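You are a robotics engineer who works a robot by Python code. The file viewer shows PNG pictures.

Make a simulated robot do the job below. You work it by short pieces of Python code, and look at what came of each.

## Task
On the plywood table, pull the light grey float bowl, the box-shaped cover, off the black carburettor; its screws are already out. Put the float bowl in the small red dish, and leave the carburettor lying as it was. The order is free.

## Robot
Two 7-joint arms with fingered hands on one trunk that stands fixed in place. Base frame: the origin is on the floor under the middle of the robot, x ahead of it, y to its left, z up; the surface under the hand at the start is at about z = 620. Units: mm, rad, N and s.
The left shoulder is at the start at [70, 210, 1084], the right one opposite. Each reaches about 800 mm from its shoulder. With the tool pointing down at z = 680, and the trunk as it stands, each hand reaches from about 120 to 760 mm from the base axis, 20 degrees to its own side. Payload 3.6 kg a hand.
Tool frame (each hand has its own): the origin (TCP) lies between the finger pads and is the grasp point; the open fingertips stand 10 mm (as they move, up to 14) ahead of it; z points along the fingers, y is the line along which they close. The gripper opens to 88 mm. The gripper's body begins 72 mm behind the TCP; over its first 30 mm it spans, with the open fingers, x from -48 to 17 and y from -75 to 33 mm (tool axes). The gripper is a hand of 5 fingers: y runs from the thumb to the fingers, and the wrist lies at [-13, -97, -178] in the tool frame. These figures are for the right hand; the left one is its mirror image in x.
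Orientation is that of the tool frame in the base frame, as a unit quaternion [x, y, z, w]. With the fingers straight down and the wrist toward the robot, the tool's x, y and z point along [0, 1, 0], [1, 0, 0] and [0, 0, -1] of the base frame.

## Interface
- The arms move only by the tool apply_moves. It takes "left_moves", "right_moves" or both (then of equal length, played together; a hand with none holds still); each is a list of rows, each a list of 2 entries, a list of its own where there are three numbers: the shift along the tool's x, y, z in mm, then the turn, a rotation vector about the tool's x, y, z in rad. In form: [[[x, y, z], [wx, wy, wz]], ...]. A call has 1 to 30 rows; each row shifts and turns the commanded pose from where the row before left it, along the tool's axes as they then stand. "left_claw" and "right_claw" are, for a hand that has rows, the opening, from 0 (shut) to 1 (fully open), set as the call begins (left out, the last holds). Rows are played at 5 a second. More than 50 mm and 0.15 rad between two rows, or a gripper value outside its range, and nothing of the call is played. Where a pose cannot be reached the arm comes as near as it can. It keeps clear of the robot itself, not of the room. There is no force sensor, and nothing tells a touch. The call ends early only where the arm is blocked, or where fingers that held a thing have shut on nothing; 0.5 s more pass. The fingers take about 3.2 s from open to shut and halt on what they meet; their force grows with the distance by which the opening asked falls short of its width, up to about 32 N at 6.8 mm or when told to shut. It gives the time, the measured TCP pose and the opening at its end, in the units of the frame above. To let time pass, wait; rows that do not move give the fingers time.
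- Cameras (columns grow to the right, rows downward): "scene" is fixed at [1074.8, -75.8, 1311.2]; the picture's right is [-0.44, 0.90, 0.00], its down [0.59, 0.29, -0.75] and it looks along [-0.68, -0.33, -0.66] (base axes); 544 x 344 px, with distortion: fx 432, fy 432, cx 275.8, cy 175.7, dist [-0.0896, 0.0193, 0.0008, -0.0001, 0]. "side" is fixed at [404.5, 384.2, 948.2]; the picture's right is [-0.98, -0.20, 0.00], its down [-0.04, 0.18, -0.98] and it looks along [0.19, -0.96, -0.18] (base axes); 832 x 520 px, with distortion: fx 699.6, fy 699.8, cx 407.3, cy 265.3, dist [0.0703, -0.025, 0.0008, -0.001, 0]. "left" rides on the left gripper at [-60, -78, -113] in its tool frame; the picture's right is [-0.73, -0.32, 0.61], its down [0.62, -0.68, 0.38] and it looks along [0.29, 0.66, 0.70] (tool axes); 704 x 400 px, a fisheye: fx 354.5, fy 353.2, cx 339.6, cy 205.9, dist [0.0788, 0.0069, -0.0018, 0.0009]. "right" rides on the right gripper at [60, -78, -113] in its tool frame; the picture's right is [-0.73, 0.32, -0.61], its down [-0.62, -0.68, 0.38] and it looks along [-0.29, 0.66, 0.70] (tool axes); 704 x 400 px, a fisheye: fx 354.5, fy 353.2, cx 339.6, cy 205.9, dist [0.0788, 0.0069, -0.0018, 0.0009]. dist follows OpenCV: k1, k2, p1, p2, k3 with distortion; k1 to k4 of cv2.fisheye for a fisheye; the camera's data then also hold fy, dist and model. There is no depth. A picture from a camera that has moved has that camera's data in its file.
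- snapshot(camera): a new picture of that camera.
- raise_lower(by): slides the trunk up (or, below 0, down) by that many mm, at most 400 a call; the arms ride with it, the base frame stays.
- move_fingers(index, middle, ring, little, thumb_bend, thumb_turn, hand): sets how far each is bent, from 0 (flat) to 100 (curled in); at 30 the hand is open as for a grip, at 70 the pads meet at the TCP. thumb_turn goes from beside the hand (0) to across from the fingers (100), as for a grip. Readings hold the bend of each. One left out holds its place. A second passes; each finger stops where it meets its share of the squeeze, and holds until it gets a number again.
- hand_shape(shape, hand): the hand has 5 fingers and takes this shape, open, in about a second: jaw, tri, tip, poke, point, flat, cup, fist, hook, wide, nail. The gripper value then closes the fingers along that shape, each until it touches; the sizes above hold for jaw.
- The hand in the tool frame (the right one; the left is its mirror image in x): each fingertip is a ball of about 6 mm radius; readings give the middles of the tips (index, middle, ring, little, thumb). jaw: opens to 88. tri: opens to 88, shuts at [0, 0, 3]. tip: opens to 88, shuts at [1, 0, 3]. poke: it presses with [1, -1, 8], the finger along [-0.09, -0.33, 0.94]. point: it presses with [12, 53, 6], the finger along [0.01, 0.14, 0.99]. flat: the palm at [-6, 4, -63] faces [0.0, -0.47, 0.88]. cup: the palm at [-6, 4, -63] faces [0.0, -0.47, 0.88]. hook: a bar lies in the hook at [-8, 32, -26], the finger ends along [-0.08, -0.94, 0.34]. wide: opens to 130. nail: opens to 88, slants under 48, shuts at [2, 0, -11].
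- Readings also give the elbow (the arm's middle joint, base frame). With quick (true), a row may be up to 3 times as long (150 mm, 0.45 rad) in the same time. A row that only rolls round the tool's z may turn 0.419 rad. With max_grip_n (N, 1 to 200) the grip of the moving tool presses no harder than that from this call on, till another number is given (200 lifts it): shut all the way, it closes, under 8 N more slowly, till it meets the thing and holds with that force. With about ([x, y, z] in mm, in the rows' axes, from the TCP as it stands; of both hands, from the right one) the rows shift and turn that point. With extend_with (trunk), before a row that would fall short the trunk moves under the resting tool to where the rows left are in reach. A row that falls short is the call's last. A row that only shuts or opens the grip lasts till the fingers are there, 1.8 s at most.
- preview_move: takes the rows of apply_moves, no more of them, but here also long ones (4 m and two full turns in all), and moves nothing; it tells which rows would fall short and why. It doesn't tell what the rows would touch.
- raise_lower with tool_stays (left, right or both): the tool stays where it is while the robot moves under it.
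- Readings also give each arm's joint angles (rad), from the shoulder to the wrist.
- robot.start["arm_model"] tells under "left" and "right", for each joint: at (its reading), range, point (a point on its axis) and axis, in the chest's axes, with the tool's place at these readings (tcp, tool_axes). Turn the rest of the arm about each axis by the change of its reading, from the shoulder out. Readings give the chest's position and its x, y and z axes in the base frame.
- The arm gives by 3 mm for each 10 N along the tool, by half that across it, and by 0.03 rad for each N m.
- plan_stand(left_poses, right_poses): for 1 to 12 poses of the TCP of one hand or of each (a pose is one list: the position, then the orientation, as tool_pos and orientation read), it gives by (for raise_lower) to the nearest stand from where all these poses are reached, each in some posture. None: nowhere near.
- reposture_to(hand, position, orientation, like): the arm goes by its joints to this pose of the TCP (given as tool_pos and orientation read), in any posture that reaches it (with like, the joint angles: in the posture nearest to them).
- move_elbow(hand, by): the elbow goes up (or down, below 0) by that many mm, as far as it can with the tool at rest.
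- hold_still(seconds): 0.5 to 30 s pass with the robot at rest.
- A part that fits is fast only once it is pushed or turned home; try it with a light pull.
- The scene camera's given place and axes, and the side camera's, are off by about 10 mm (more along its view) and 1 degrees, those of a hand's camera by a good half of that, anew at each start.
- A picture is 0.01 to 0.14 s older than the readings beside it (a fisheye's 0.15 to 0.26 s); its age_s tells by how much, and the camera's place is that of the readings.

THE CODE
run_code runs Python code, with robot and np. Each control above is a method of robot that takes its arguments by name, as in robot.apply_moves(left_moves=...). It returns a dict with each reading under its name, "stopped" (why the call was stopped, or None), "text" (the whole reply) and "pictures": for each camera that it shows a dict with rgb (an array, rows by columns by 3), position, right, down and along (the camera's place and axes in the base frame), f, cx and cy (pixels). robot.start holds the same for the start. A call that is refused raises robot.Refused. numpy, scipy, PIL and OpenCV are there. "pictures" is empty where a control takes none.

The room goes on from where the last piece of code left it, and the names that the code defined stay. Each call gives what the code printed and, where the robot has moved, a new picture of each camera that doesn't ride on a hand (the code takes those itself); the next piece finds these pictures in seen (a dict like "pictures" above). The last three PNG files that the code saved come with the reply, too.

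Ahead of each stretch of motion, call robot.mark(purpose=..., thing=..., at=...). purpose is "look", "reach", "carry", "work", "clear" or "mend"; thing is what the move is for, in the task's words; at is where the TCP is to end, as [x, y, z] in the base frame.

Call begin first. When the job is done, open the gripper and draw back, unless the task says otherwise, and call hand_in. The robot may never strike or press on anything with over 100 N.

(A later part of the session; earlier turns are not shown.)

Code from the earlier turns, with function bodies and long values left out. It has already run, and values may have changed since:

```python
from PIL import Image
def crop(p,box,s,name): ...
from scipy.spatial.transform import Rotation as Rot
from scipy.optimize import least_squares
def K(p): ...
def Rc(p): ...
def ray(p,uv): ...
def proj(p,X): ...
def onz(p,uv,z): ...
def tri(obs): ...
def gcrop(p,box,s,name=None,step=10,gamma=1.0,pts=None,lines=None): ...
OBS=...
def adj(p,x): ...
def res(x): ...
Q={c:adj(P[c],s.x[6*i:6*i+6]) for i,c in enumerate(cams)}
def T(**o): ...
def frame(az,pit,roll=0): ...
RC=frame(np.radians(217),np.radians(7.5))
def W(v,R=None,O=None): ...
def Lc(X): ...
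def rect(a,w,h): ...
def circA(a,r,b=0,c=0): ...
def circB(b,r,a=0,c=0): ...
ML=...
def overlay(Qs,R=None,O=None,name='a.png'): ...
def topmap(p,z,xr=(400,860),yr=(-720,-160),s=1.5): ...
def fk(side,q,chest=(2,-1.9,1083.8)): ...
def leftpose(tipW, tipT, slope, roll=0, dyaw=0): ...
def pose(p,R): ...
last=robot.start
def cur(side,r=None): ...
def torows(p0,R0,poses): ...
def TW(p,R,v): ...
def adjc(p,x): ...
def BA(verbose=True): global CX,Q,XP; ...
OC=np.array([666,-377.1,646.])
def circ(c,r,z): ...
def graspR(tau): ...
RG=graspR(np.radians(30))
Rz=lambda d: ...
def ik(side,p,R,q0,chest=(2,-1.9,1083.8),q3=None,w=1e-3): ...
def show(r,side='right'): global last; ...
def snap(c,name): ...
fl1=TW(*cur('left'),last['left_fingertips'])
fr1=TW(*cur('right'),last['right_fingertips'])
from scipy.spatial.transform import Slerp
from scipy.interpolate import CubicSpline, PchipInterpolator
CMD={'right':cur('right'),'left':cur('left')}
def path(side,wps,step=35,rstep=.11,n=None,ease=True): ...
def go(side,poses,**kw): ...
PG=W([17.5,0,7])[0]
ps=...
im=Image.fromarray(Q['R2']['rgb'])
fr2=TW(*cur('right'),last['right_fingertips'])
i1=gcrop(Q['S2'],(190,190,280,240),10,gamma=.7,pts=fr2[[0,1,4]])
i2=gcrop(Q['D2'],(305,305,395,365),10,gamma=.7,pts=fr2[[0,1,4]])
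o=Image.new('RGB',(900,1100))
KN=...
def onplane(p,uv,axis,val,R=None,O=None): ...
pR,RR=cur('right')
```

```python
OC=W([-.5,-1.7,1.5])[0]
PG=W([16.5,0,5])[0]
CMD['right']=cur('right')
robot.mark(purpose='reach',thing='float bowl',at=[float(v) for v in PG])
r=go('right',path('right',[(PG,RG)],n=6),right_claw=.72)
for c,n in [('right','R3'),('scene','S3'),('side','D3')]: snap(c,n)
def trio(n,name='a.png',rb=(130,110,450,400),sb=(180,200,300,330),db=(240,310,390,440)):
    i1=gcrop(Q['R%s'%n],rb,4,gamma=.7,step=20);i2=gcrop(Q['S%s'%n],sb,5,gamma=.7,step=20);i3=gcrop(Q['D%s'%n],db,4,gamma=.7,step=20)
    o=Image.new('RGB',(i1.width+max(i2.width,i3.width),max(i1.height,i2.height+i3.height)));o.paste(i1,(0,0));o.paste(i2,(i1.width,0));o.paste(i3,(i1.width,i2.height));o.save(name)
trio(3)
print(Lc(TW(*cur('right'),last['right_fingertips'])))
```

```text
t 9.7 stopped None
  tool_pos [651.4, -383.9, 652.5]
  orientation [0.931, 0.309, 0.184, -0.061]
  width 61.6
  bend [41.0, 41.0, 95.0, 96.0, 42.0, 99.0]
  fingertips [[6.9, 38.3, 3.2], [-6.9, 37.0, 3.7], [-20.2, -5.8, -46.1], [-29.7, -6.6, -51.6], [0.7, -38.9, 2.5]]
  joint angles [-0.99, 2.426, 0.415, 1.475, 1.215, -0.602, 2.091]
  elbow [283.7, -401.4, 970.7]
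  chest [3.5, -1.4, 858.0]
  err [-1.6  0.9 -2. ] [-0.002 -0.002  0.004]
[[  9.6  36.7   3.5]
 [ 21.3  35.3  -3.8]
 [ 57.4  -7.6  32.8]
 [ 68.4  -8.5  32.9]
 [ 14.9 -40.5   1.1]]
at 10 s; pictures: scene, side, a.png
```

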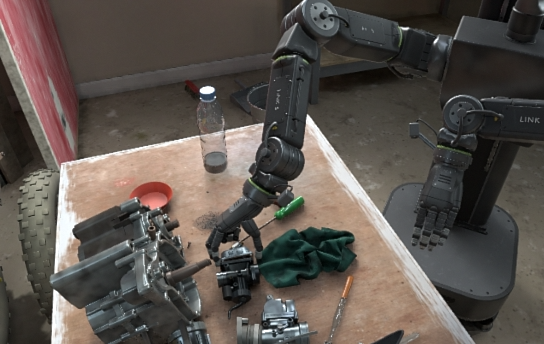

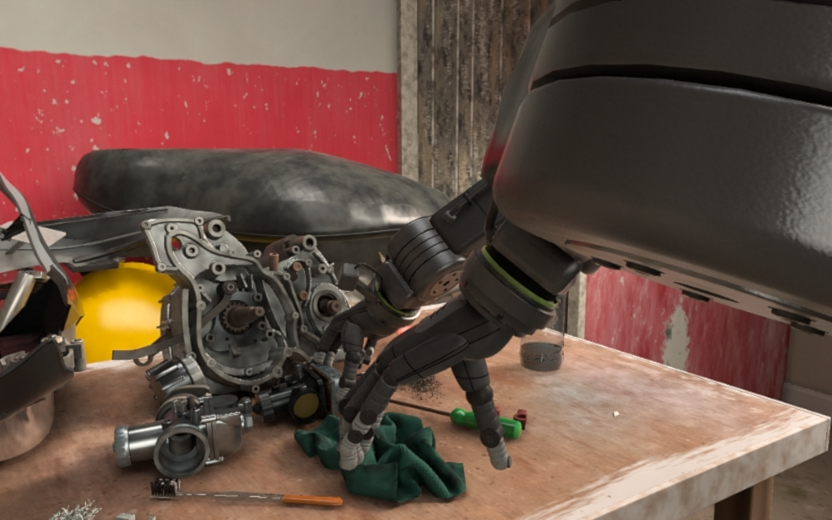

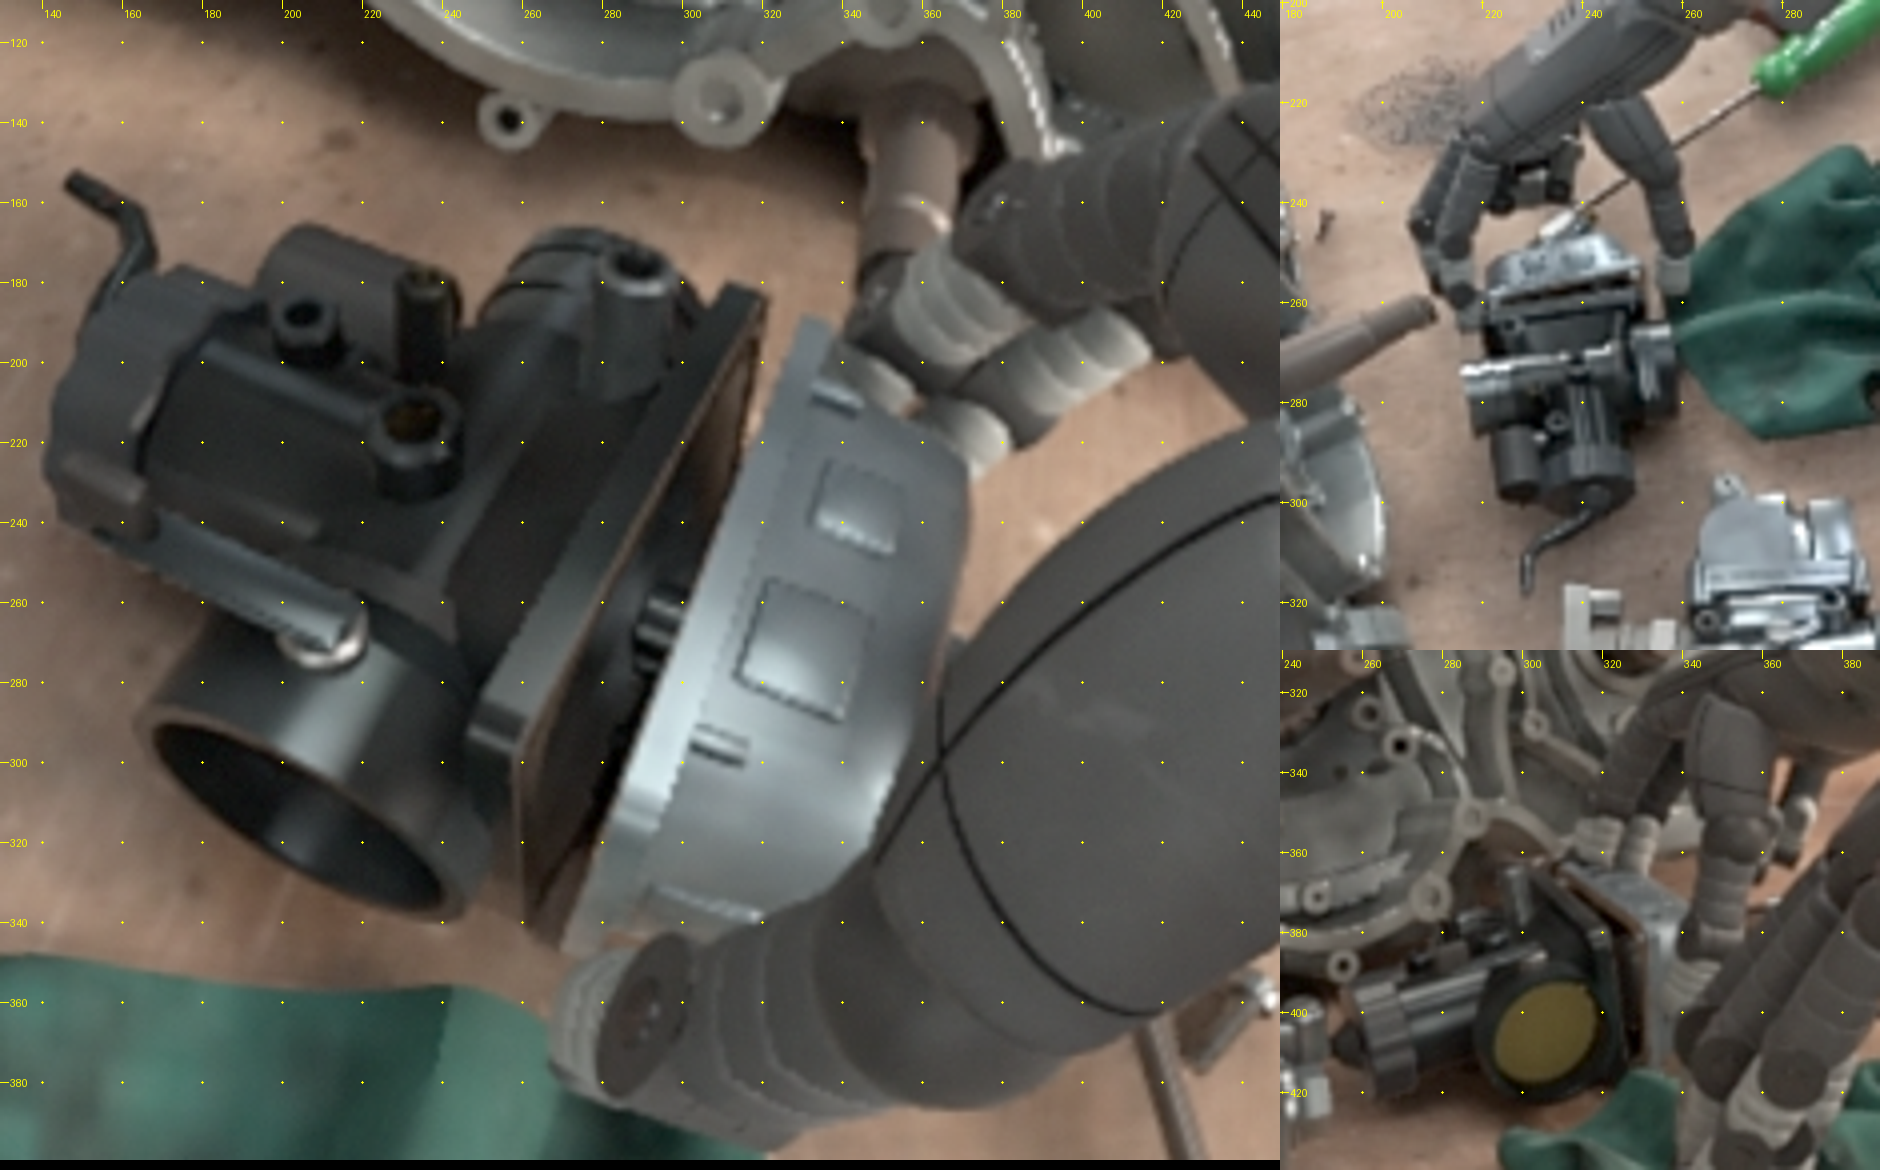

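```python
snap('right','R3');snap('scene','S3');snap('side','D3')
fr3=TW(*cur('right'),last['right_fingertips'])
gcrop(Q['R3'],(230,160,400,400),5,'a.png',gamma=.7,lines=[W(rect(0,59,47))],pts=np.vstack([fr3[[0,1,4]],[XP[k] for k in ['screw']]]))
i1=gcrop(Q['S3'],(205,230,275,280),12,gamma=.7,pts=fr3[[0,1,4]]);i2=gcrop(Q['D3'],(295,350,365,425),12,gamma=.7,pts=fr3[[0,1,4]])
o=Image.new('RGB',(840,1500));o.paste(i1,(0,0));o.paste(i2,(0,600));o.save('c.png')
print(proj(Q['R3'],[XP[k] for k in ['cable','boss','screw']]))
print('body',[onplane(Q['R3'],uv,2,23.5) for uv in [(321.5,185),(290,236),(259.5,291)]],onplane(Q['R3'],(262,340),2,-22))
print('bowl',[onplane(Q['R3'],uv,2,23) for uv in [(330.5,188.5),(303,258),(284.5,308)]],onplane(Q['R3'],(270,346),2,-22.5))
```

```text
[[149.837 154.662]
 [259.52  140.395]
 [216.559 271.796]]
body [array([-1.6, 28.3, 23.5]), array([-2.9, -2.2, 23.5]), array([ -3. , -27.6,  23.5])] [ -2.8 -29.2 -22. ]
bowl [array([ 2.5, 28.6, 23. ]), array([ 5.2, -8.8, 23. ]), array([  7.1, -29.6,  23. ])] [  1.5 -30.1 -22.5]
at 10 s; pictures: a.png, c.png
```

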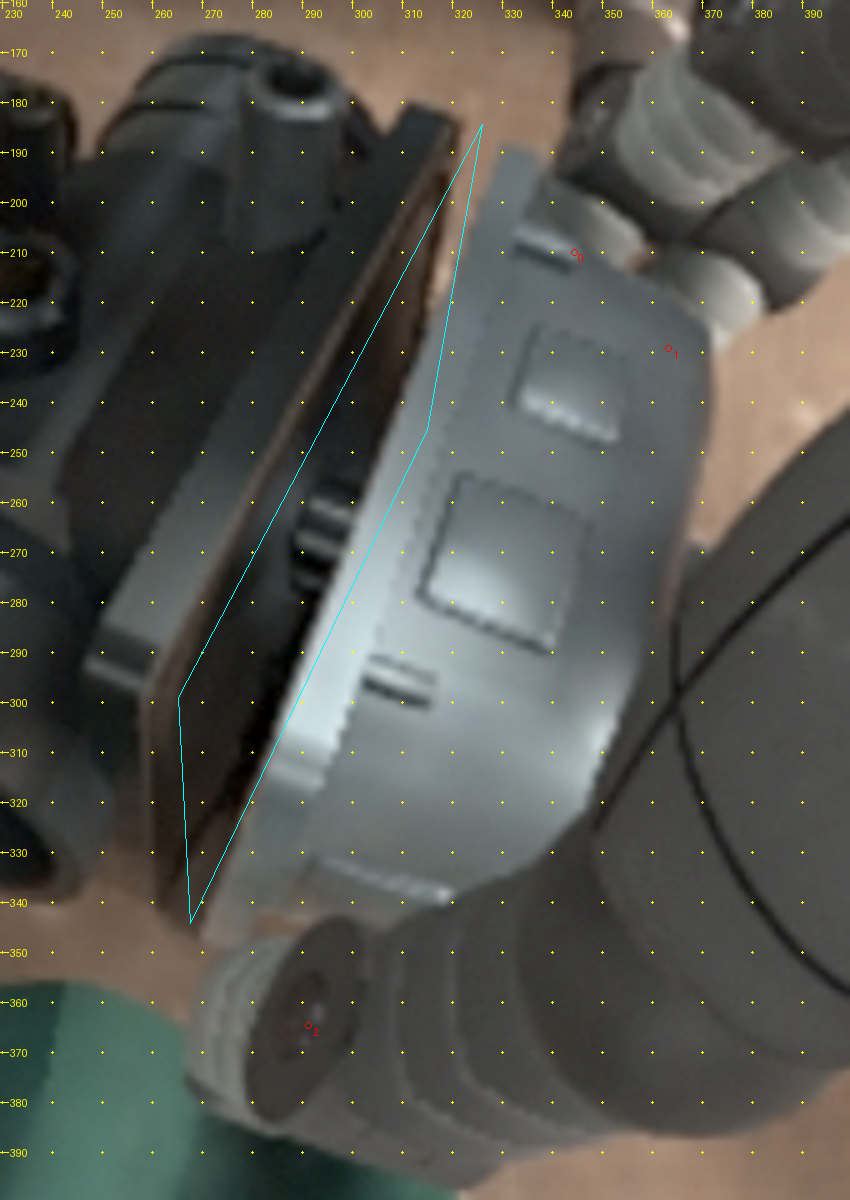

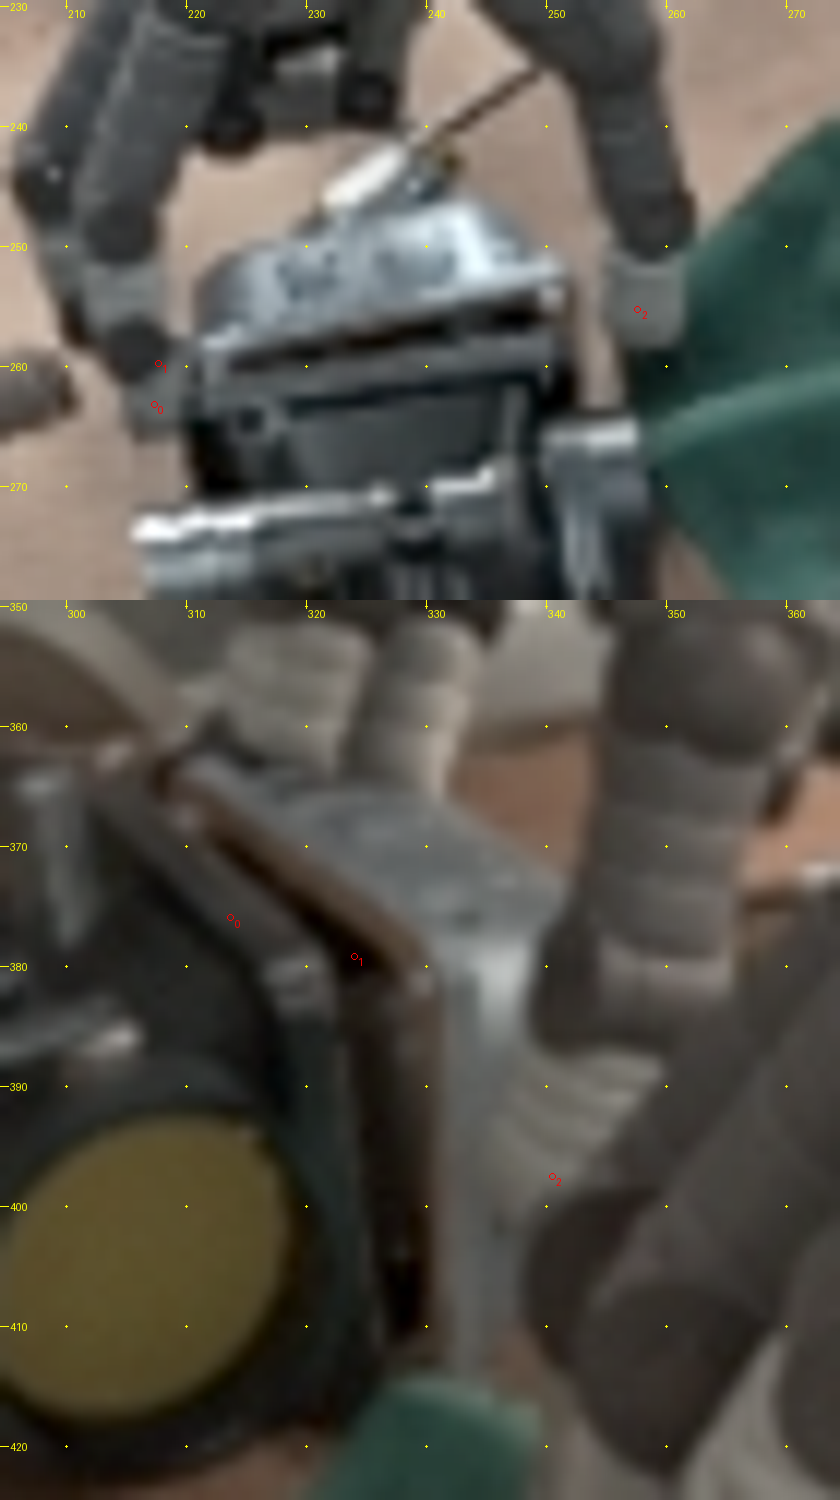

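```python
robot.mark(purpose='reach',thing='float bowl',at=[float(v) for v in PG])
p,R=CMD['right']
RG2=Rz(4.3)@R;PG2=p+RC@np.array([2.3,1.3,0.5])
r=go('right',path('right',[(PG2,RG2)],n=2))
r=go('right',[(PG2,RG2)],right_claw=0,max_grip_n=12)
for c,n in [('right','R4'),('scene','S4'),('side','D4')]: snap(c,n)
trio(4)
print(Lc(TW(*cur('right'),last['right_fingertips'])))
```

```text
t 10.6 stopped None
  tool_pos [653.0, -385.6, 653.6]
  orientation [0.919, 0.345, 0.181, -0.07]
  width 63.2
  bend [40.0, 41.0, 95.0, 96.0, 42.0, 99.0]
  fingertips [[8.6, 38.1, 4.5], [-6.9, 37.0, 3.7], [-20.2, -5.8, -46.1], [-29.7, -6.6, -51.6], [0.7, -38.9, 2.5]]
  joint angles [-0.983, 2.402, 0.412, 1.464, 1.25, -0.541, 1.976]
  elbow [277.7, -408.3, 969.3]
  chest [3.5, -1.4, 858.0]
  err [ 1.   1.5 -1.7] [ 0.003 -0.002  0.003]
t 12.0 stopped None
  tool_pos [653.1, -386.0, 654.0]
  orientation [0.919, 0.343, 0.181, -0.069]
  width 50.9
  bend [45.0, 46.0, 98.0, 99.0, 48.0, 100.0]
  fingertips [[7.1, 32.8, 2.4], [-6.8, 33.2, 3.2], [-21.1, -6.5, -49.8], [-30.0, -6.2, -55.8], [0.5, -30.9, 1.8]]
  joint angles [-0.983, 2.402, 0.412, 1.464, 1.25, -0.541, 1.976]
  elbow [277.7, -408.3, 969.3]
  chest [3.5, -1.5, 858.0]
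  err [ 1.1  1.1 -1.3] [ 0.    -0.003  0.006]
[[  7.5  33.3   6. ]
 [ 19.1  34.5  -1.6]
 [ 60.5  -2.7  37.1]
 [ 71.2  -1.6  37.8]
 [ 17.9 -29.9   2.9]]
at 12 s; pictures: scene, side, a.png
```

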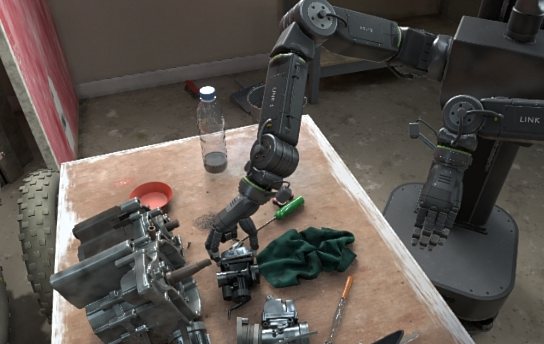

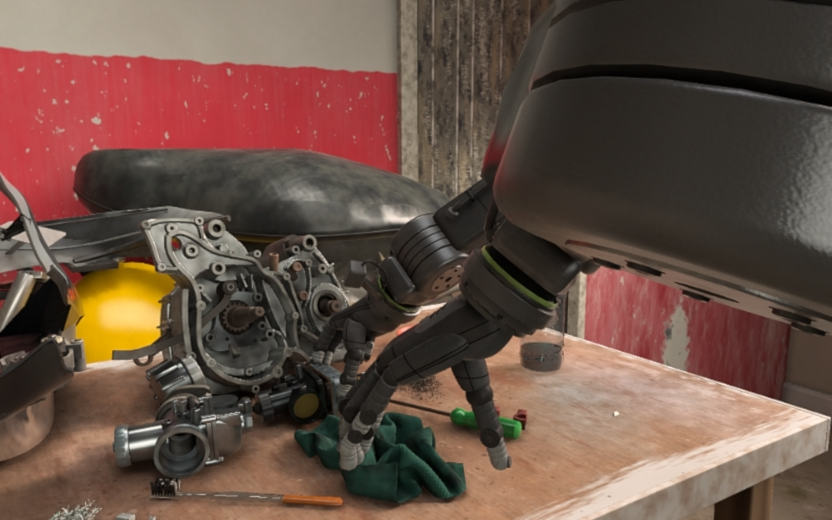

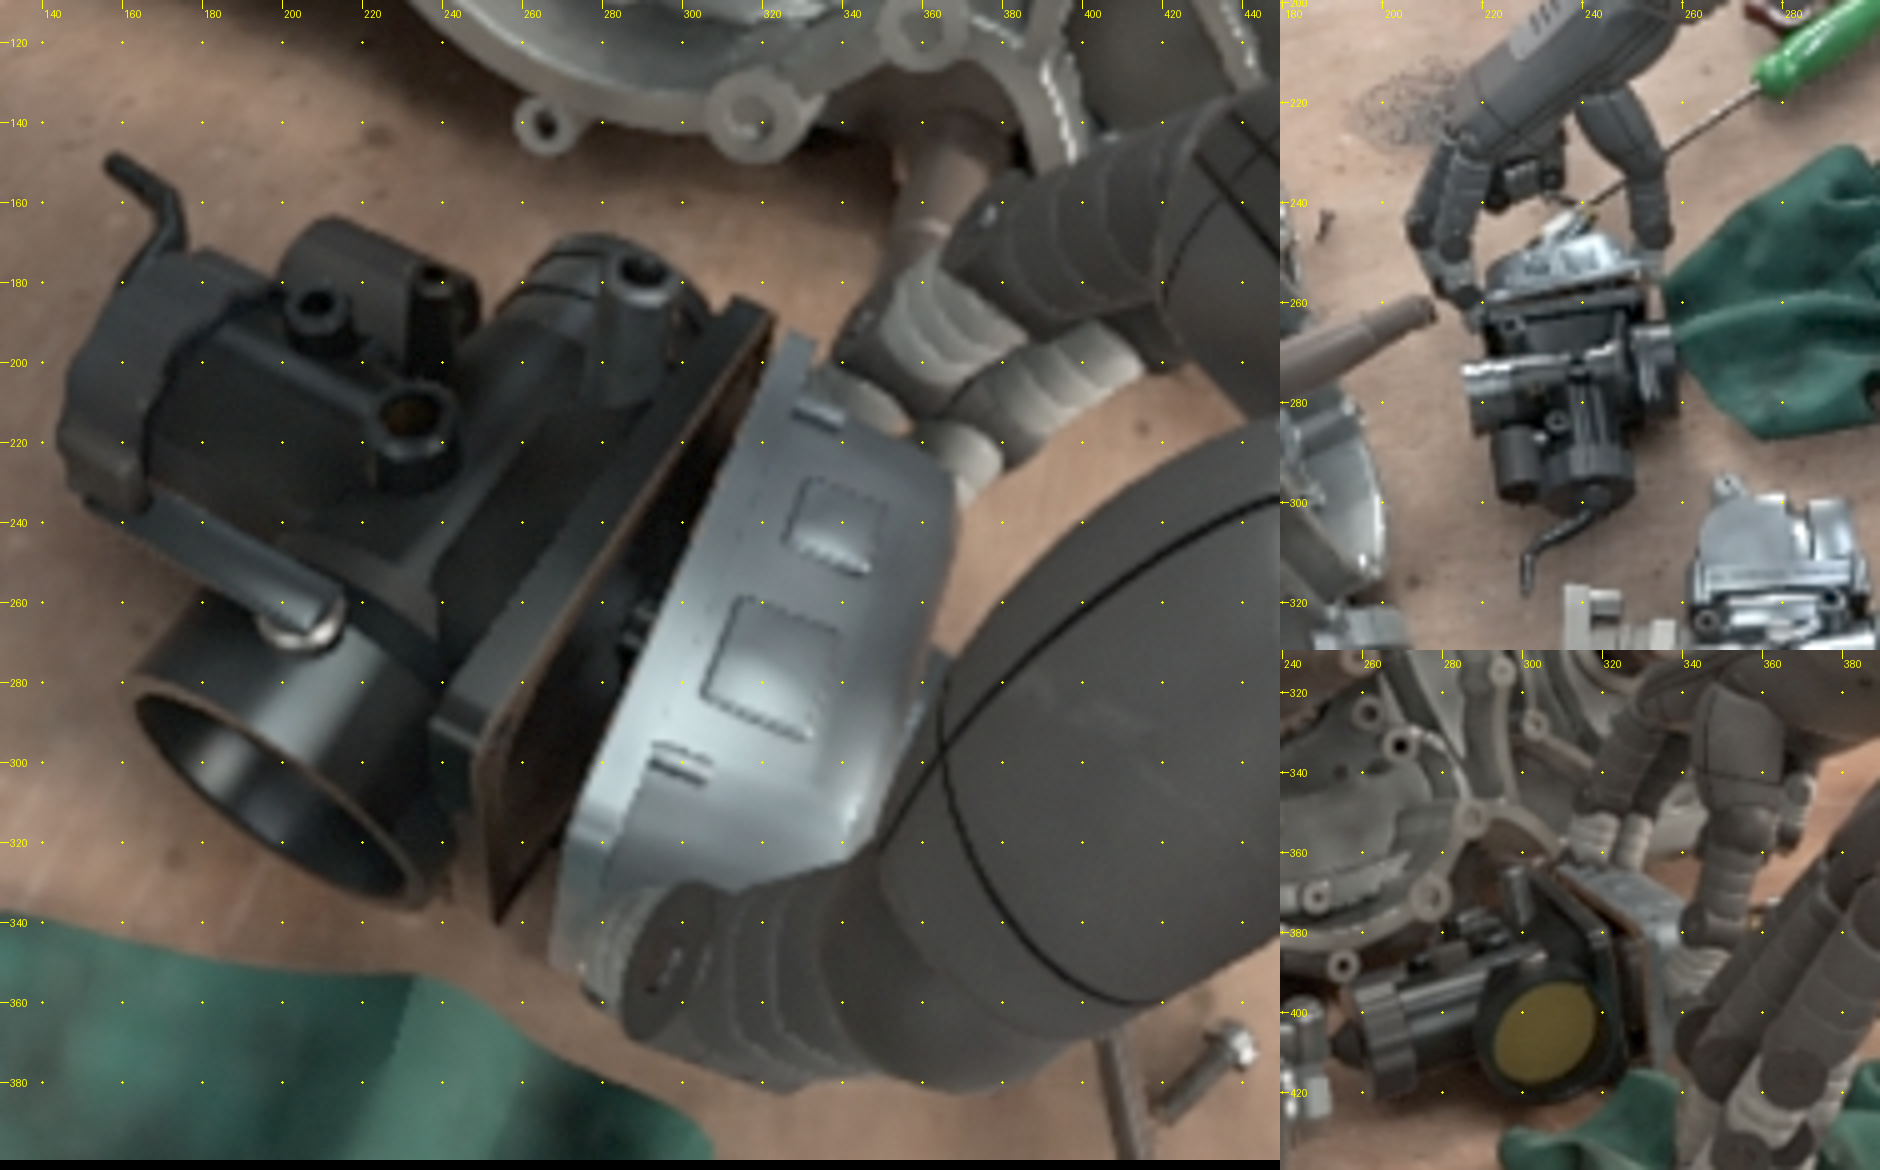

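```python
PP=PG2+RC@np.array([32,0,2.5])
robot.mark(purpose='work',thing='float bowl',at=[float(v) for v in PP])
ps=[(PG2+RC@np.array([a,0,c]),RG2) for a,c in [(2,.7),(5,1.2),(9,1.5),(14,1.7),(20,2),(26,2.2),(32,2.5)]]
r=go('right',ps)
for c,n in [('right','R5'),('scene','S5'),('side','D5')]: snap(c,n)
trio(5,rb=(90,110,410,400))
print(Lc(TW(*cur('right'),last['right_fingertips'])))
```

```text
t 14.0 stopped None
  tool_pos [625.7, -403.5, 660.4]
  orientation [0.918, 0.344, 0.182, -0.07]
  width 50.6
  bend [45.0, 46.0, 100.0, 100.0, 48.0, 100.0]
  fingertips [[7.1, 32.8, 2.4], [-6.8, 33.2, 3.2], [-21.1, -4.1, -55.3], [-31.2, -4.6, -58.5], [-0.5, -31.4, 2.9]]
  joint angles [-0.892, 2.311, 0.367, 1.566, 1.187, -0.557, 1.979]
  elbow [253.3, -430.9, 971.7]
  chest [3.5, -1.6, 858.0]
  err [-1.2  2.5 -1.6] [ 0.002 -0.     0.004]
[[ 40.4  30.7   8.2]
 [ 51.9  32.    0.5]
 [ 96.1  -2.5  43.8]
 [106.5  -2.2  41.6]
 [ 51.3 -32.8   3.5]]
at 14 s; pictures: scene, side, a.png
```

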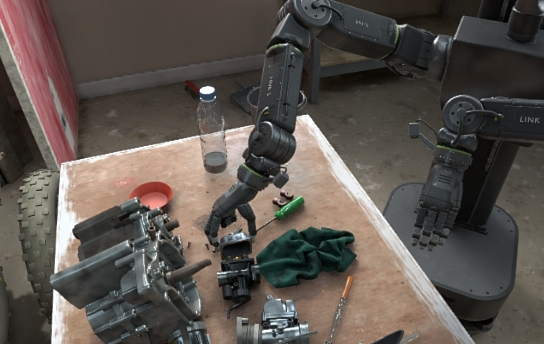

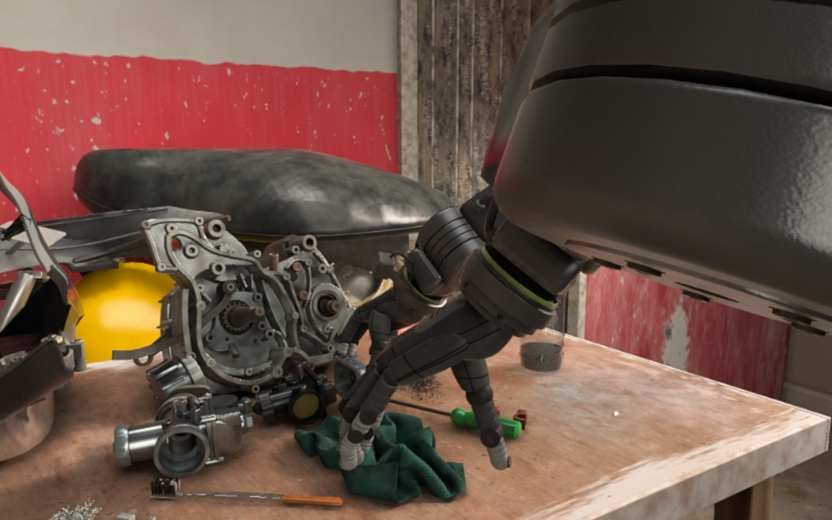

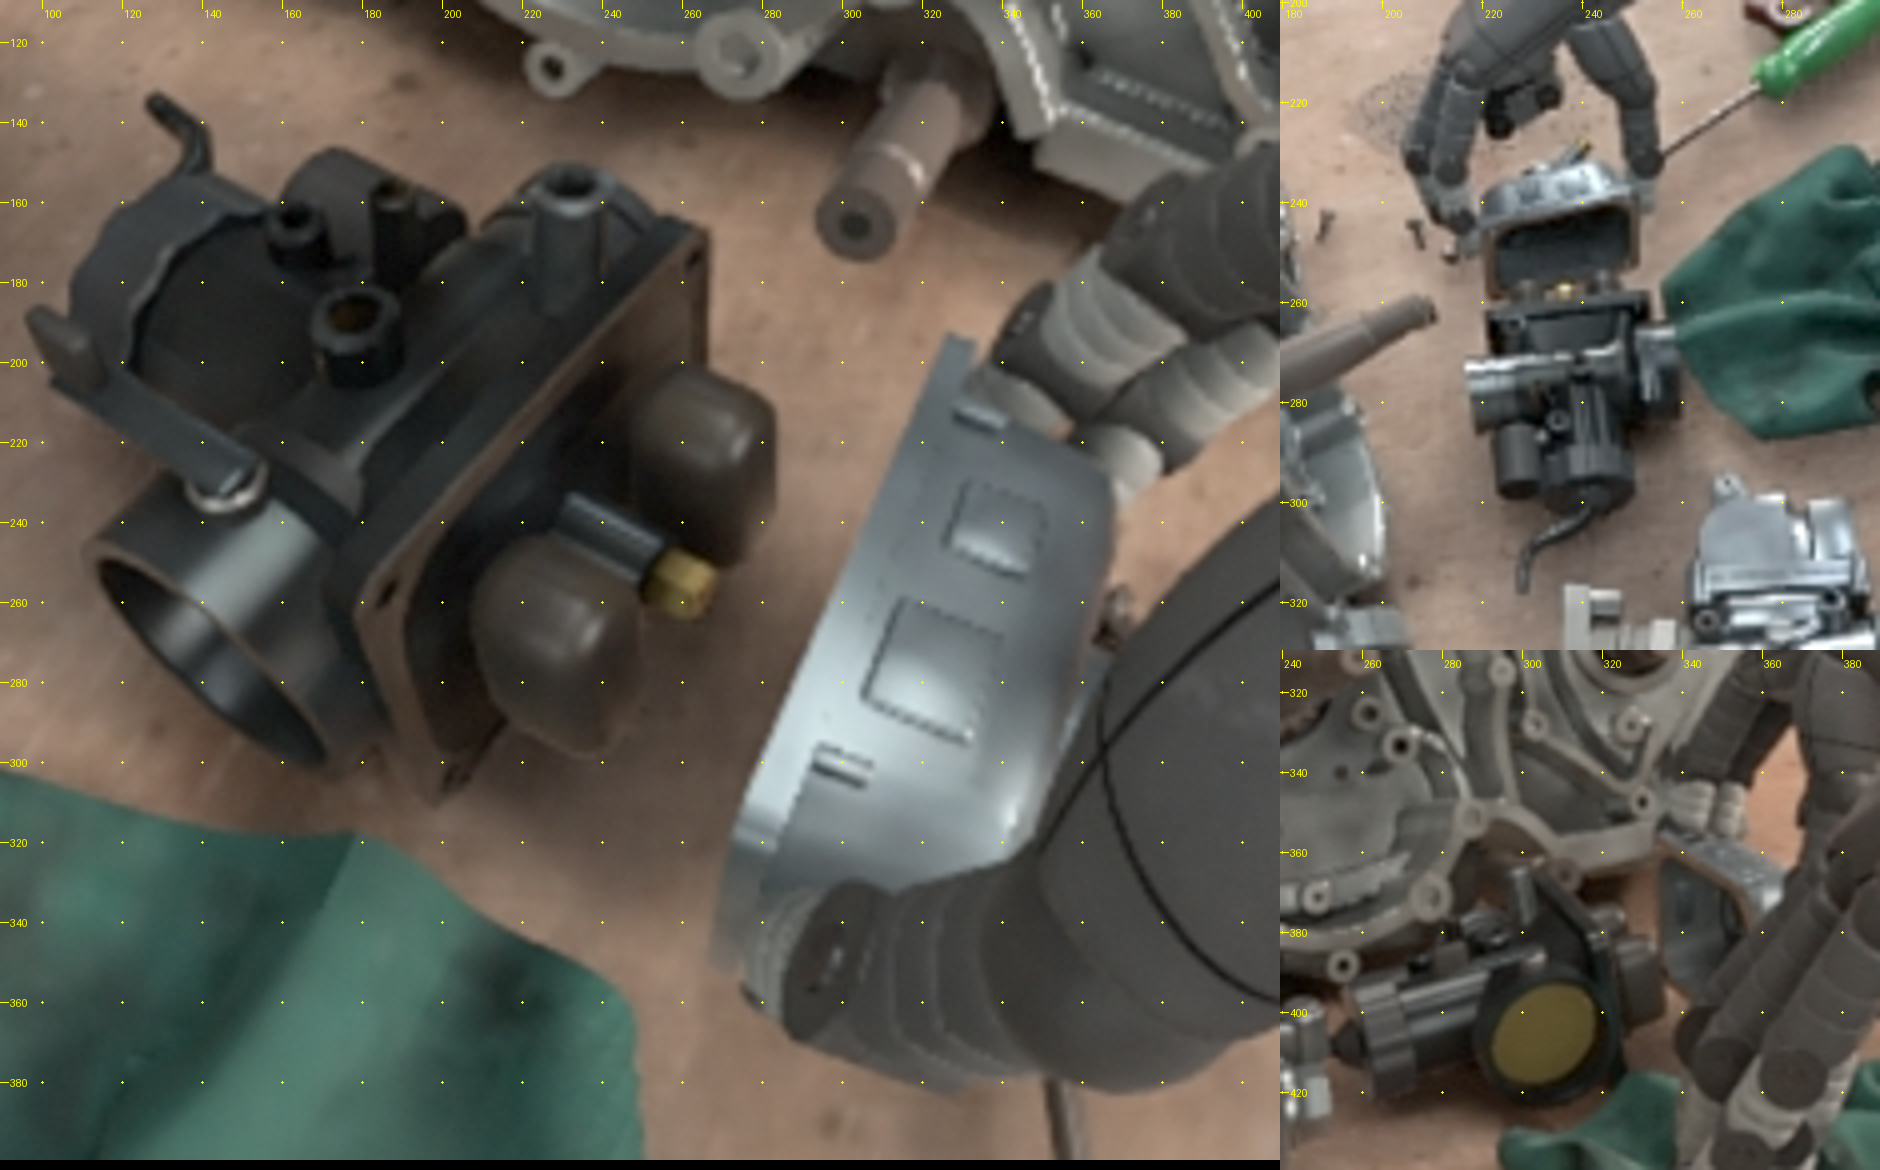

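```python
pR,RR=cur('right')
fo=[('R5',[0,28.5,23.5],(326,193)),('R5',[0,-29,23],(272.5,318)),('R5',[0,-29.5,-22],(267,349)),('S5',[0,29,23],(220.3,244.5)),('S5',[0,-29,23],(251.3,238.7)),('D5',[0,29,23],(333,358)),('D5',[0,29.5,-22],(335,391)),('S5',[0,-29.5,-23],(251,253))]
def f(x):
    R=frame(*x[3:]);return np.concatenate([(proj(Q[v],W(l,R,x[:3]))[0]-uv)*(.4 if v[0]=='R' else 1) for v,l,uv in fo])
s=least_squares(f,np.r_[W([37,0,0])[0],np.radians(222),0,0]);print(s.x[:3],np.degrees(s.x[3:]),s.fun.round(1))
OB,RB=s.x[:3],frame(*s.x[3:])
oBt=RR.T@(OB-pR);RBt=RR.T@RB;print(oBt,RBt)
print('ring pip',onplane(Q['S5'],(223.5,227),0,-25,RR,pR))
print('dish',T(side=(428,333),scene=(150.5,195)),'bottle',XP['cap'])
DC=T(side=(428,333),scene=(150.5,195))[0][:2]
RBd=frame(np.radians(222-63),np.radians(-10));RD=RBd@RBt.T
OBd=np.r_[DC,0]-RBd@np.array([13,0,-21]);OBd[2]=623.5-(RBd@np.array([3.5,0,-23.5]))[2]
PD=OBd-RD@oBt
print(PD,RD,'wrist',TW(PD,RD,[-13,-97,-178]),'cam',TW(PD,RD,[60,-78,-113]),'tips',TW(PD,RD,last['right_fingertips']))
CMD['right']=cur('right')
sl=Slerp([0,1],Rot.from_matrix([RR,RD]))
wps=[(np.array([592,-440,702.]),sl(.12).as_matrix()),(np.array([568,-540,718.]),sl(.62).as_matrix()),(PD+[-3,18,58],sl(.97).as_matrix()),(PD+[0,0,32],RD)]
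carry=path('right',wps,step=30)
print(len(carry),robot.preview_move(right_moves=torows(*CMD['right'],carry+[(PD-[0,0,4],RD)]))['text'])
```

```text
[ 635.945 -393.561  652.462] [223.649   3.409   2.494] [ 0.2  0.7  0.2 -0.7  0.5 -0.1  1.3  0.8  0.3  0.2  0.  -1.  -0.1  0.3
  0.3  0.5]
[10.131 -0.723 12.791] [[-0.899  0.061  0.435]
 [ 0.044  0.998 -0.049]
 [-0.437 -0.025 -0.899]]
ring pip [-25.   15.2 -23.2]
dish (array([ 578.7, -649. ,  643.1]), [0.0, 0.0]) bottle [ 409.058 -585.64   837.319]
[ 572.416 -647.046  651.651] [[ 0.734 -0.39   0.556]
 [-0.347 -0.919 -0.186]
 [ 0.584 -0.056 -0.81 ]] wrist [[ 501.662 -520.194  793.653]] cam [[ 583.986 -575.106  782.585]] tips [[ 566.174 -680.105  652.009]
 [ 556.263 -675.798  643.221]
 [ 527.764 -625.647  684.338]
 [ 518.768 -621.086  681.059]
 [ 585.904 -618.551  650.777]]
16 every row is in reach
right fingertips at the last pose, as now bent (base frame): [[568.0, -681.0, 647.0], [558.0, -676.0, 639.0], [530.0, -627.0, 679.0], [520.0, -621.0, 677.0], [588.0, -620.0, 646.0]]
at 14 s; pictures: scene, side
```

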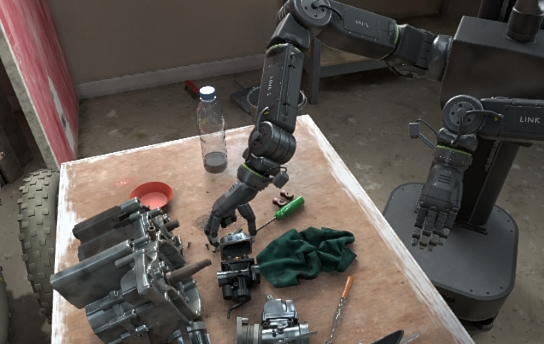

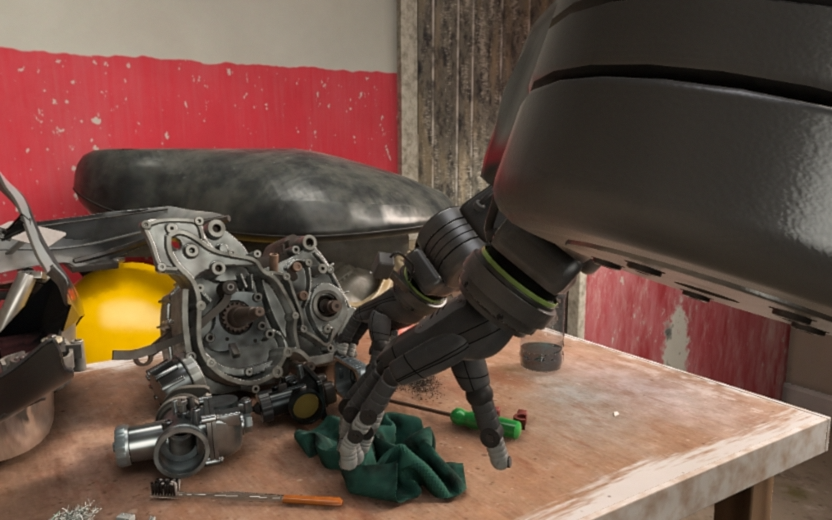

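```python
RBd=frame(np.radians(222-69),np.radians(-9));RD=RBd@RBt.T
OBd=np.r_[DC,0]-RBd@np.array([13,0,-21]);OBd[2]=623.5-(RBd@np.array([3.5,0,-23.5]))[2]
PD=OBd-RD@oBt
sl=Slerp([0,1],Rot.from_matrix([RR,RD]))
wps=[(np.array([592,-440,702.]),sl(.12).as_matrix()),(np.array([568,-540,718.]),sl(.62).as_matrix()),(PD+[-3,18,58],sl(.97).as_matrix()),(PD+[0,0,32],RD)]
carry=path('right',wps,step=30)
pv=robot.preview_move(right_moves=torows(*CMD['right'],carry+[(PD-[0,0,4],RD)]))['text'];print(pv,TW(PD,RD,[-13,-97,-178]))
if 'every row' in pv:
    robot.mark(purpose='carry',thing='float bowl',at=[float(v) for v in PD])
    r=go('right',carry)
    for c,n in [('right','R6'),('scene','S6'),('side','D6')]: snap(c,n)
    dl=[circ(DC,47.5,643),circ(DC,32,624)]
    pR,RR=cur('right');bl=[W(l,RR@RBt,pR+RR@oBt) for l in ML[:3]]
    gcrop(Q['R6'],(170,120,490,400),4,'a.png',gamma=.8,step=20,lines=dl+bl[:1])
    gcrop(Q['S6'],(110,70,290,230),6,'b.png',gamma=.8,step=20,lines=dl+bl[:1])
```

```text
every row is in reach
right fingertips at the last pose, as now bent (base frame): [[565.0, -680.0, 647.0], [555.0, -674.0, 639.0], [533.0, -622.0, 681.0], [524.0, -616.0, 678.0], [591.0, -621.0, 647.0]] [[ 518.197 -514.197  795.859]]
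t 17.8 stopped None
  tool_pos [573.5, -648.2, 682.1]
  orientation [0.922, -0.245, 0.296, 0.051]
  width 49.7
  bend [45.0, 46.0, 100.0, 100.0, 51.0, 99.0]
  fingertips [[7.1, 32.8, 2.4], [-6.8, 33.2, 3.2], [-22.2, -3.0, -54.9], [-31.2, -4.6, -58.5], [1.4, -30.5, 2.0]]
  joint angles [-1.019, 2.243, 0.358, 1.101, 1.346, -1.016, 2.599]
  elbow [255.3, -444.5, 940.0]
  chest [3.5, -1.8, 856.9]
  err [ 0.4 -1.6 -1.8] [-0.002  0.001 -0.005]
at 18 s; pictures: scene, side, a.png, b.png
```

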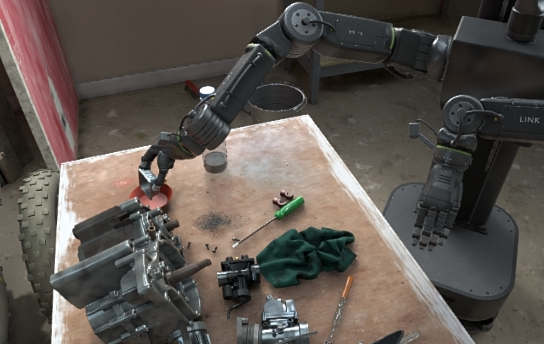

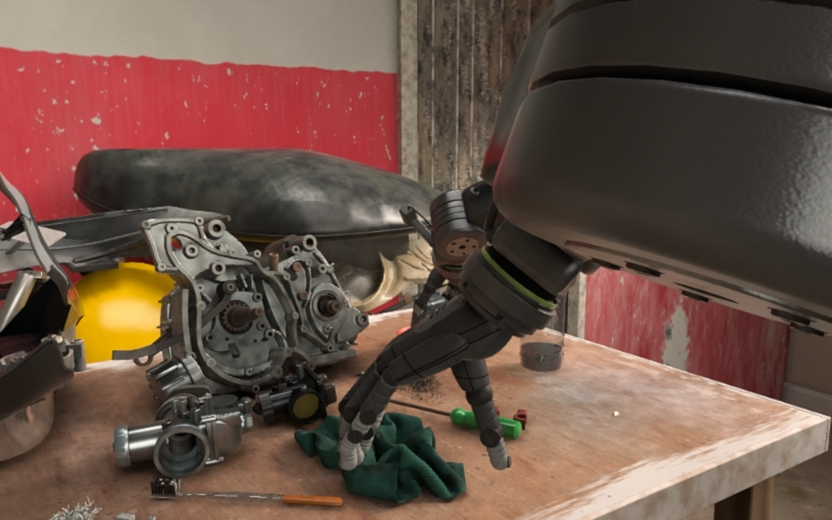

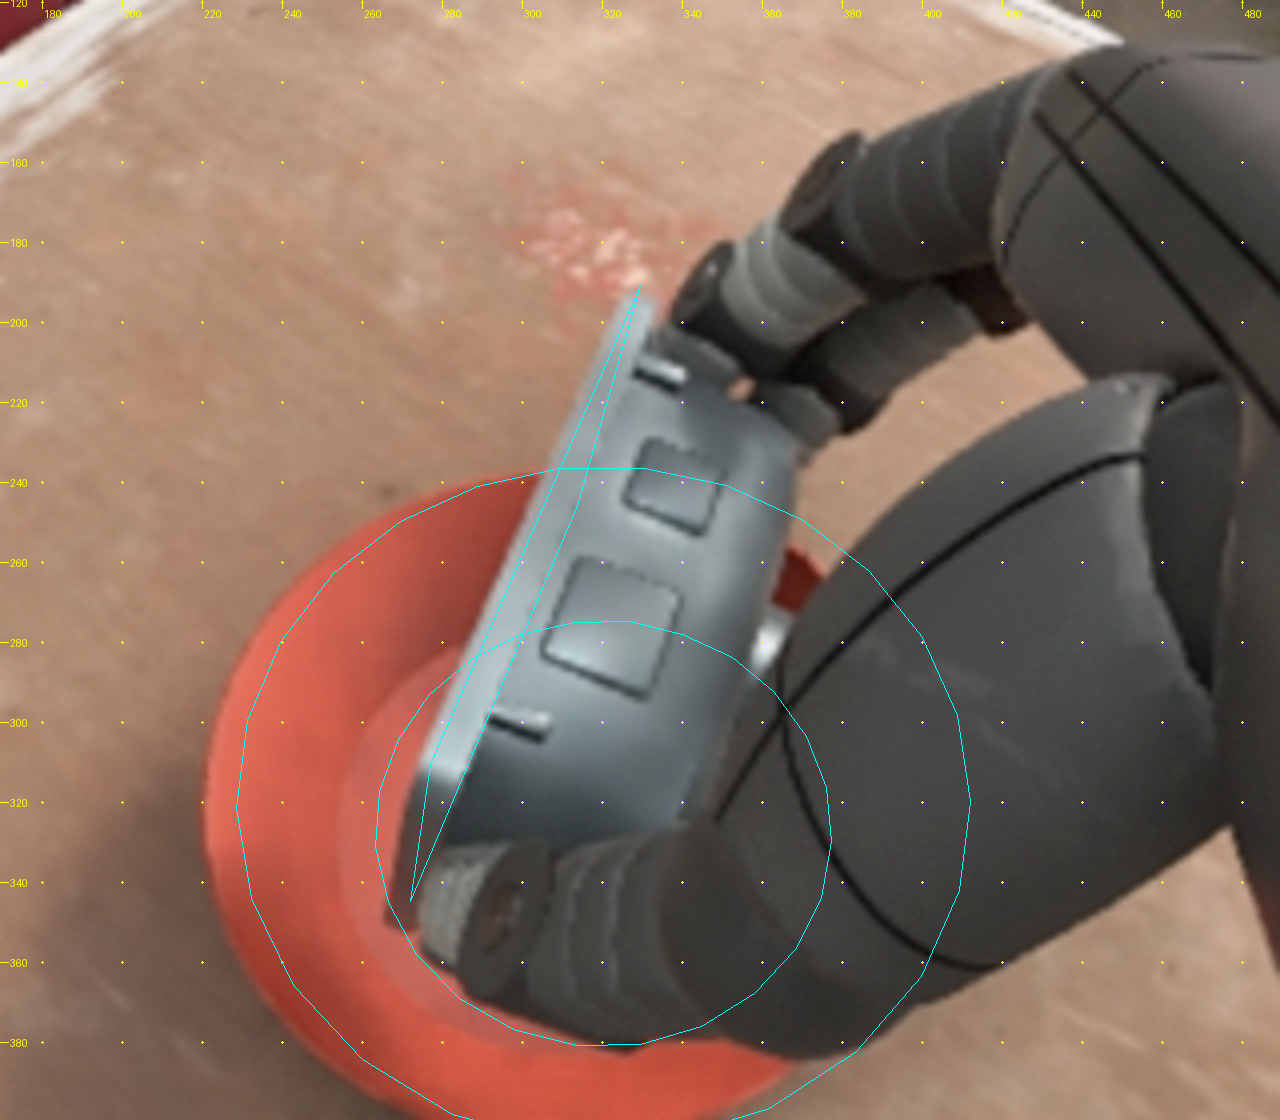

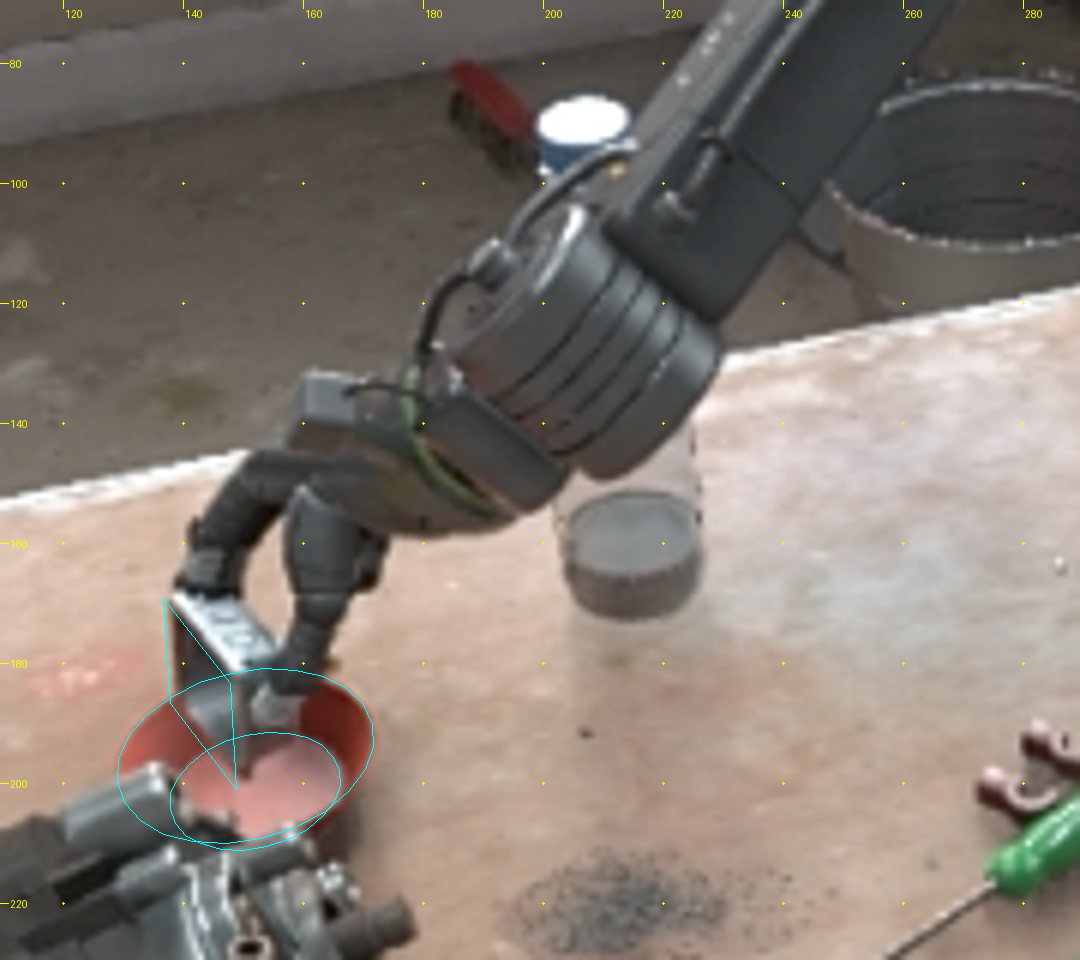

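```python
rim=[(306,237.3),(280,241),(250,256),(230,281),(220.3,320),(226,354),(242,380),(269,399),(366,386),(375,264)]
flo=[(284,283),(264,297),(254,328),(262,359),(290,378)]
def f(x):
    return np.r_[[np.linalg.norm(onz(Q['R6'],uv,x[2])[:2]-x[:2])-48 for uv in rim],[np.linalg.norm(onz(Q['R6'],uv,x[2]-19)[:2]-x[:2])-x[3] for uv in flo]]
s=least_squares(f,[579,-649,643,32]);print(s.x,s.fun.round(1))
DC2=.7*s.x[:2]+.3*DC
PD2=PD+np.r_[DC2-DC,-.5]
print(PD2)
CMD['right']=cur('right')
p,R=CMD['right']
ps=[(np.r_[p[:2]+(PD2-p)[:2]*min(1,2*t),p[2]+(PD2-p)[2]*t],RD) for t in [.2,.45,.68,.84,.94,1]]
pv=robot.preview_move(right_moves=torows(*CMD['right'],ps))['text'];print(pv)
if 'every row' in pv and np.linalg.norm(DC2-DC)<6:
    robot.mark(purpose='carry',thing='float bowl',at=[float(v) for v in PD2])
    r=go('right',ps)
    for c,n in [('right','R7'),('scene','S7'),('side','D7')]: snap(c,n)
    gcrop(Q['R7'],(170,120,490,400),4,'a.png',gamma=.8,step=20)
    gcrop(Q['S7'],(110,140,210,230),10,'b.png',gamma=.8,step=20)
```

```text
[ 584.652 -650.799  639.354   32.14 ] [ 0.1  0.6  0.9 -0.3 -1.3 -0.6  0.3  0.6 -0.3 -0.4 -0.7  0.4 -0.4  0.7
  0. ]
[ 577.247 -647.876  651.432]
every row is in reach
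right fingertips at the last pose, as now bent (base frame): [[569.0, -680.0, 653.0], [559.0, -674.0, 645.0], [536.0, -621.0, 686.0], [528.0, -616.0, 684.0], [595.0, -621.0, 654.0]]
t 19.5 stopped stopped in row 6 (right hand): the held thing left the tool; the commanded pose is now the measured one
  tool_pos [578.7, -647.1, 653.1]
  orientation [0.92, -0.25, 0.298, 0.049]
  width 25.8
  bend [62.0, 63.0, 100.0, 100.0, 63.0, 100.0]
  fingertips [[7.5, 16.2, 1.7], [-7.8, 15.6, 2.1], [-22.2, -3.0, -54.9], [-31.2, -4.6, -58.5], [2.6, -6.1, -1.4]]
  joint angles [-1.124, 2.265, 0.38, 1.049, 1.358, -0.969, 2.641]
  elbow [263.7, -436.6, 922.5]
  chest [3.4, -1.6, 856.9]
  err [1.5 0.8 1.7] [-0.     0.004  0.006]
at 20 s; pictures: scene, side, a.png, b.png
```

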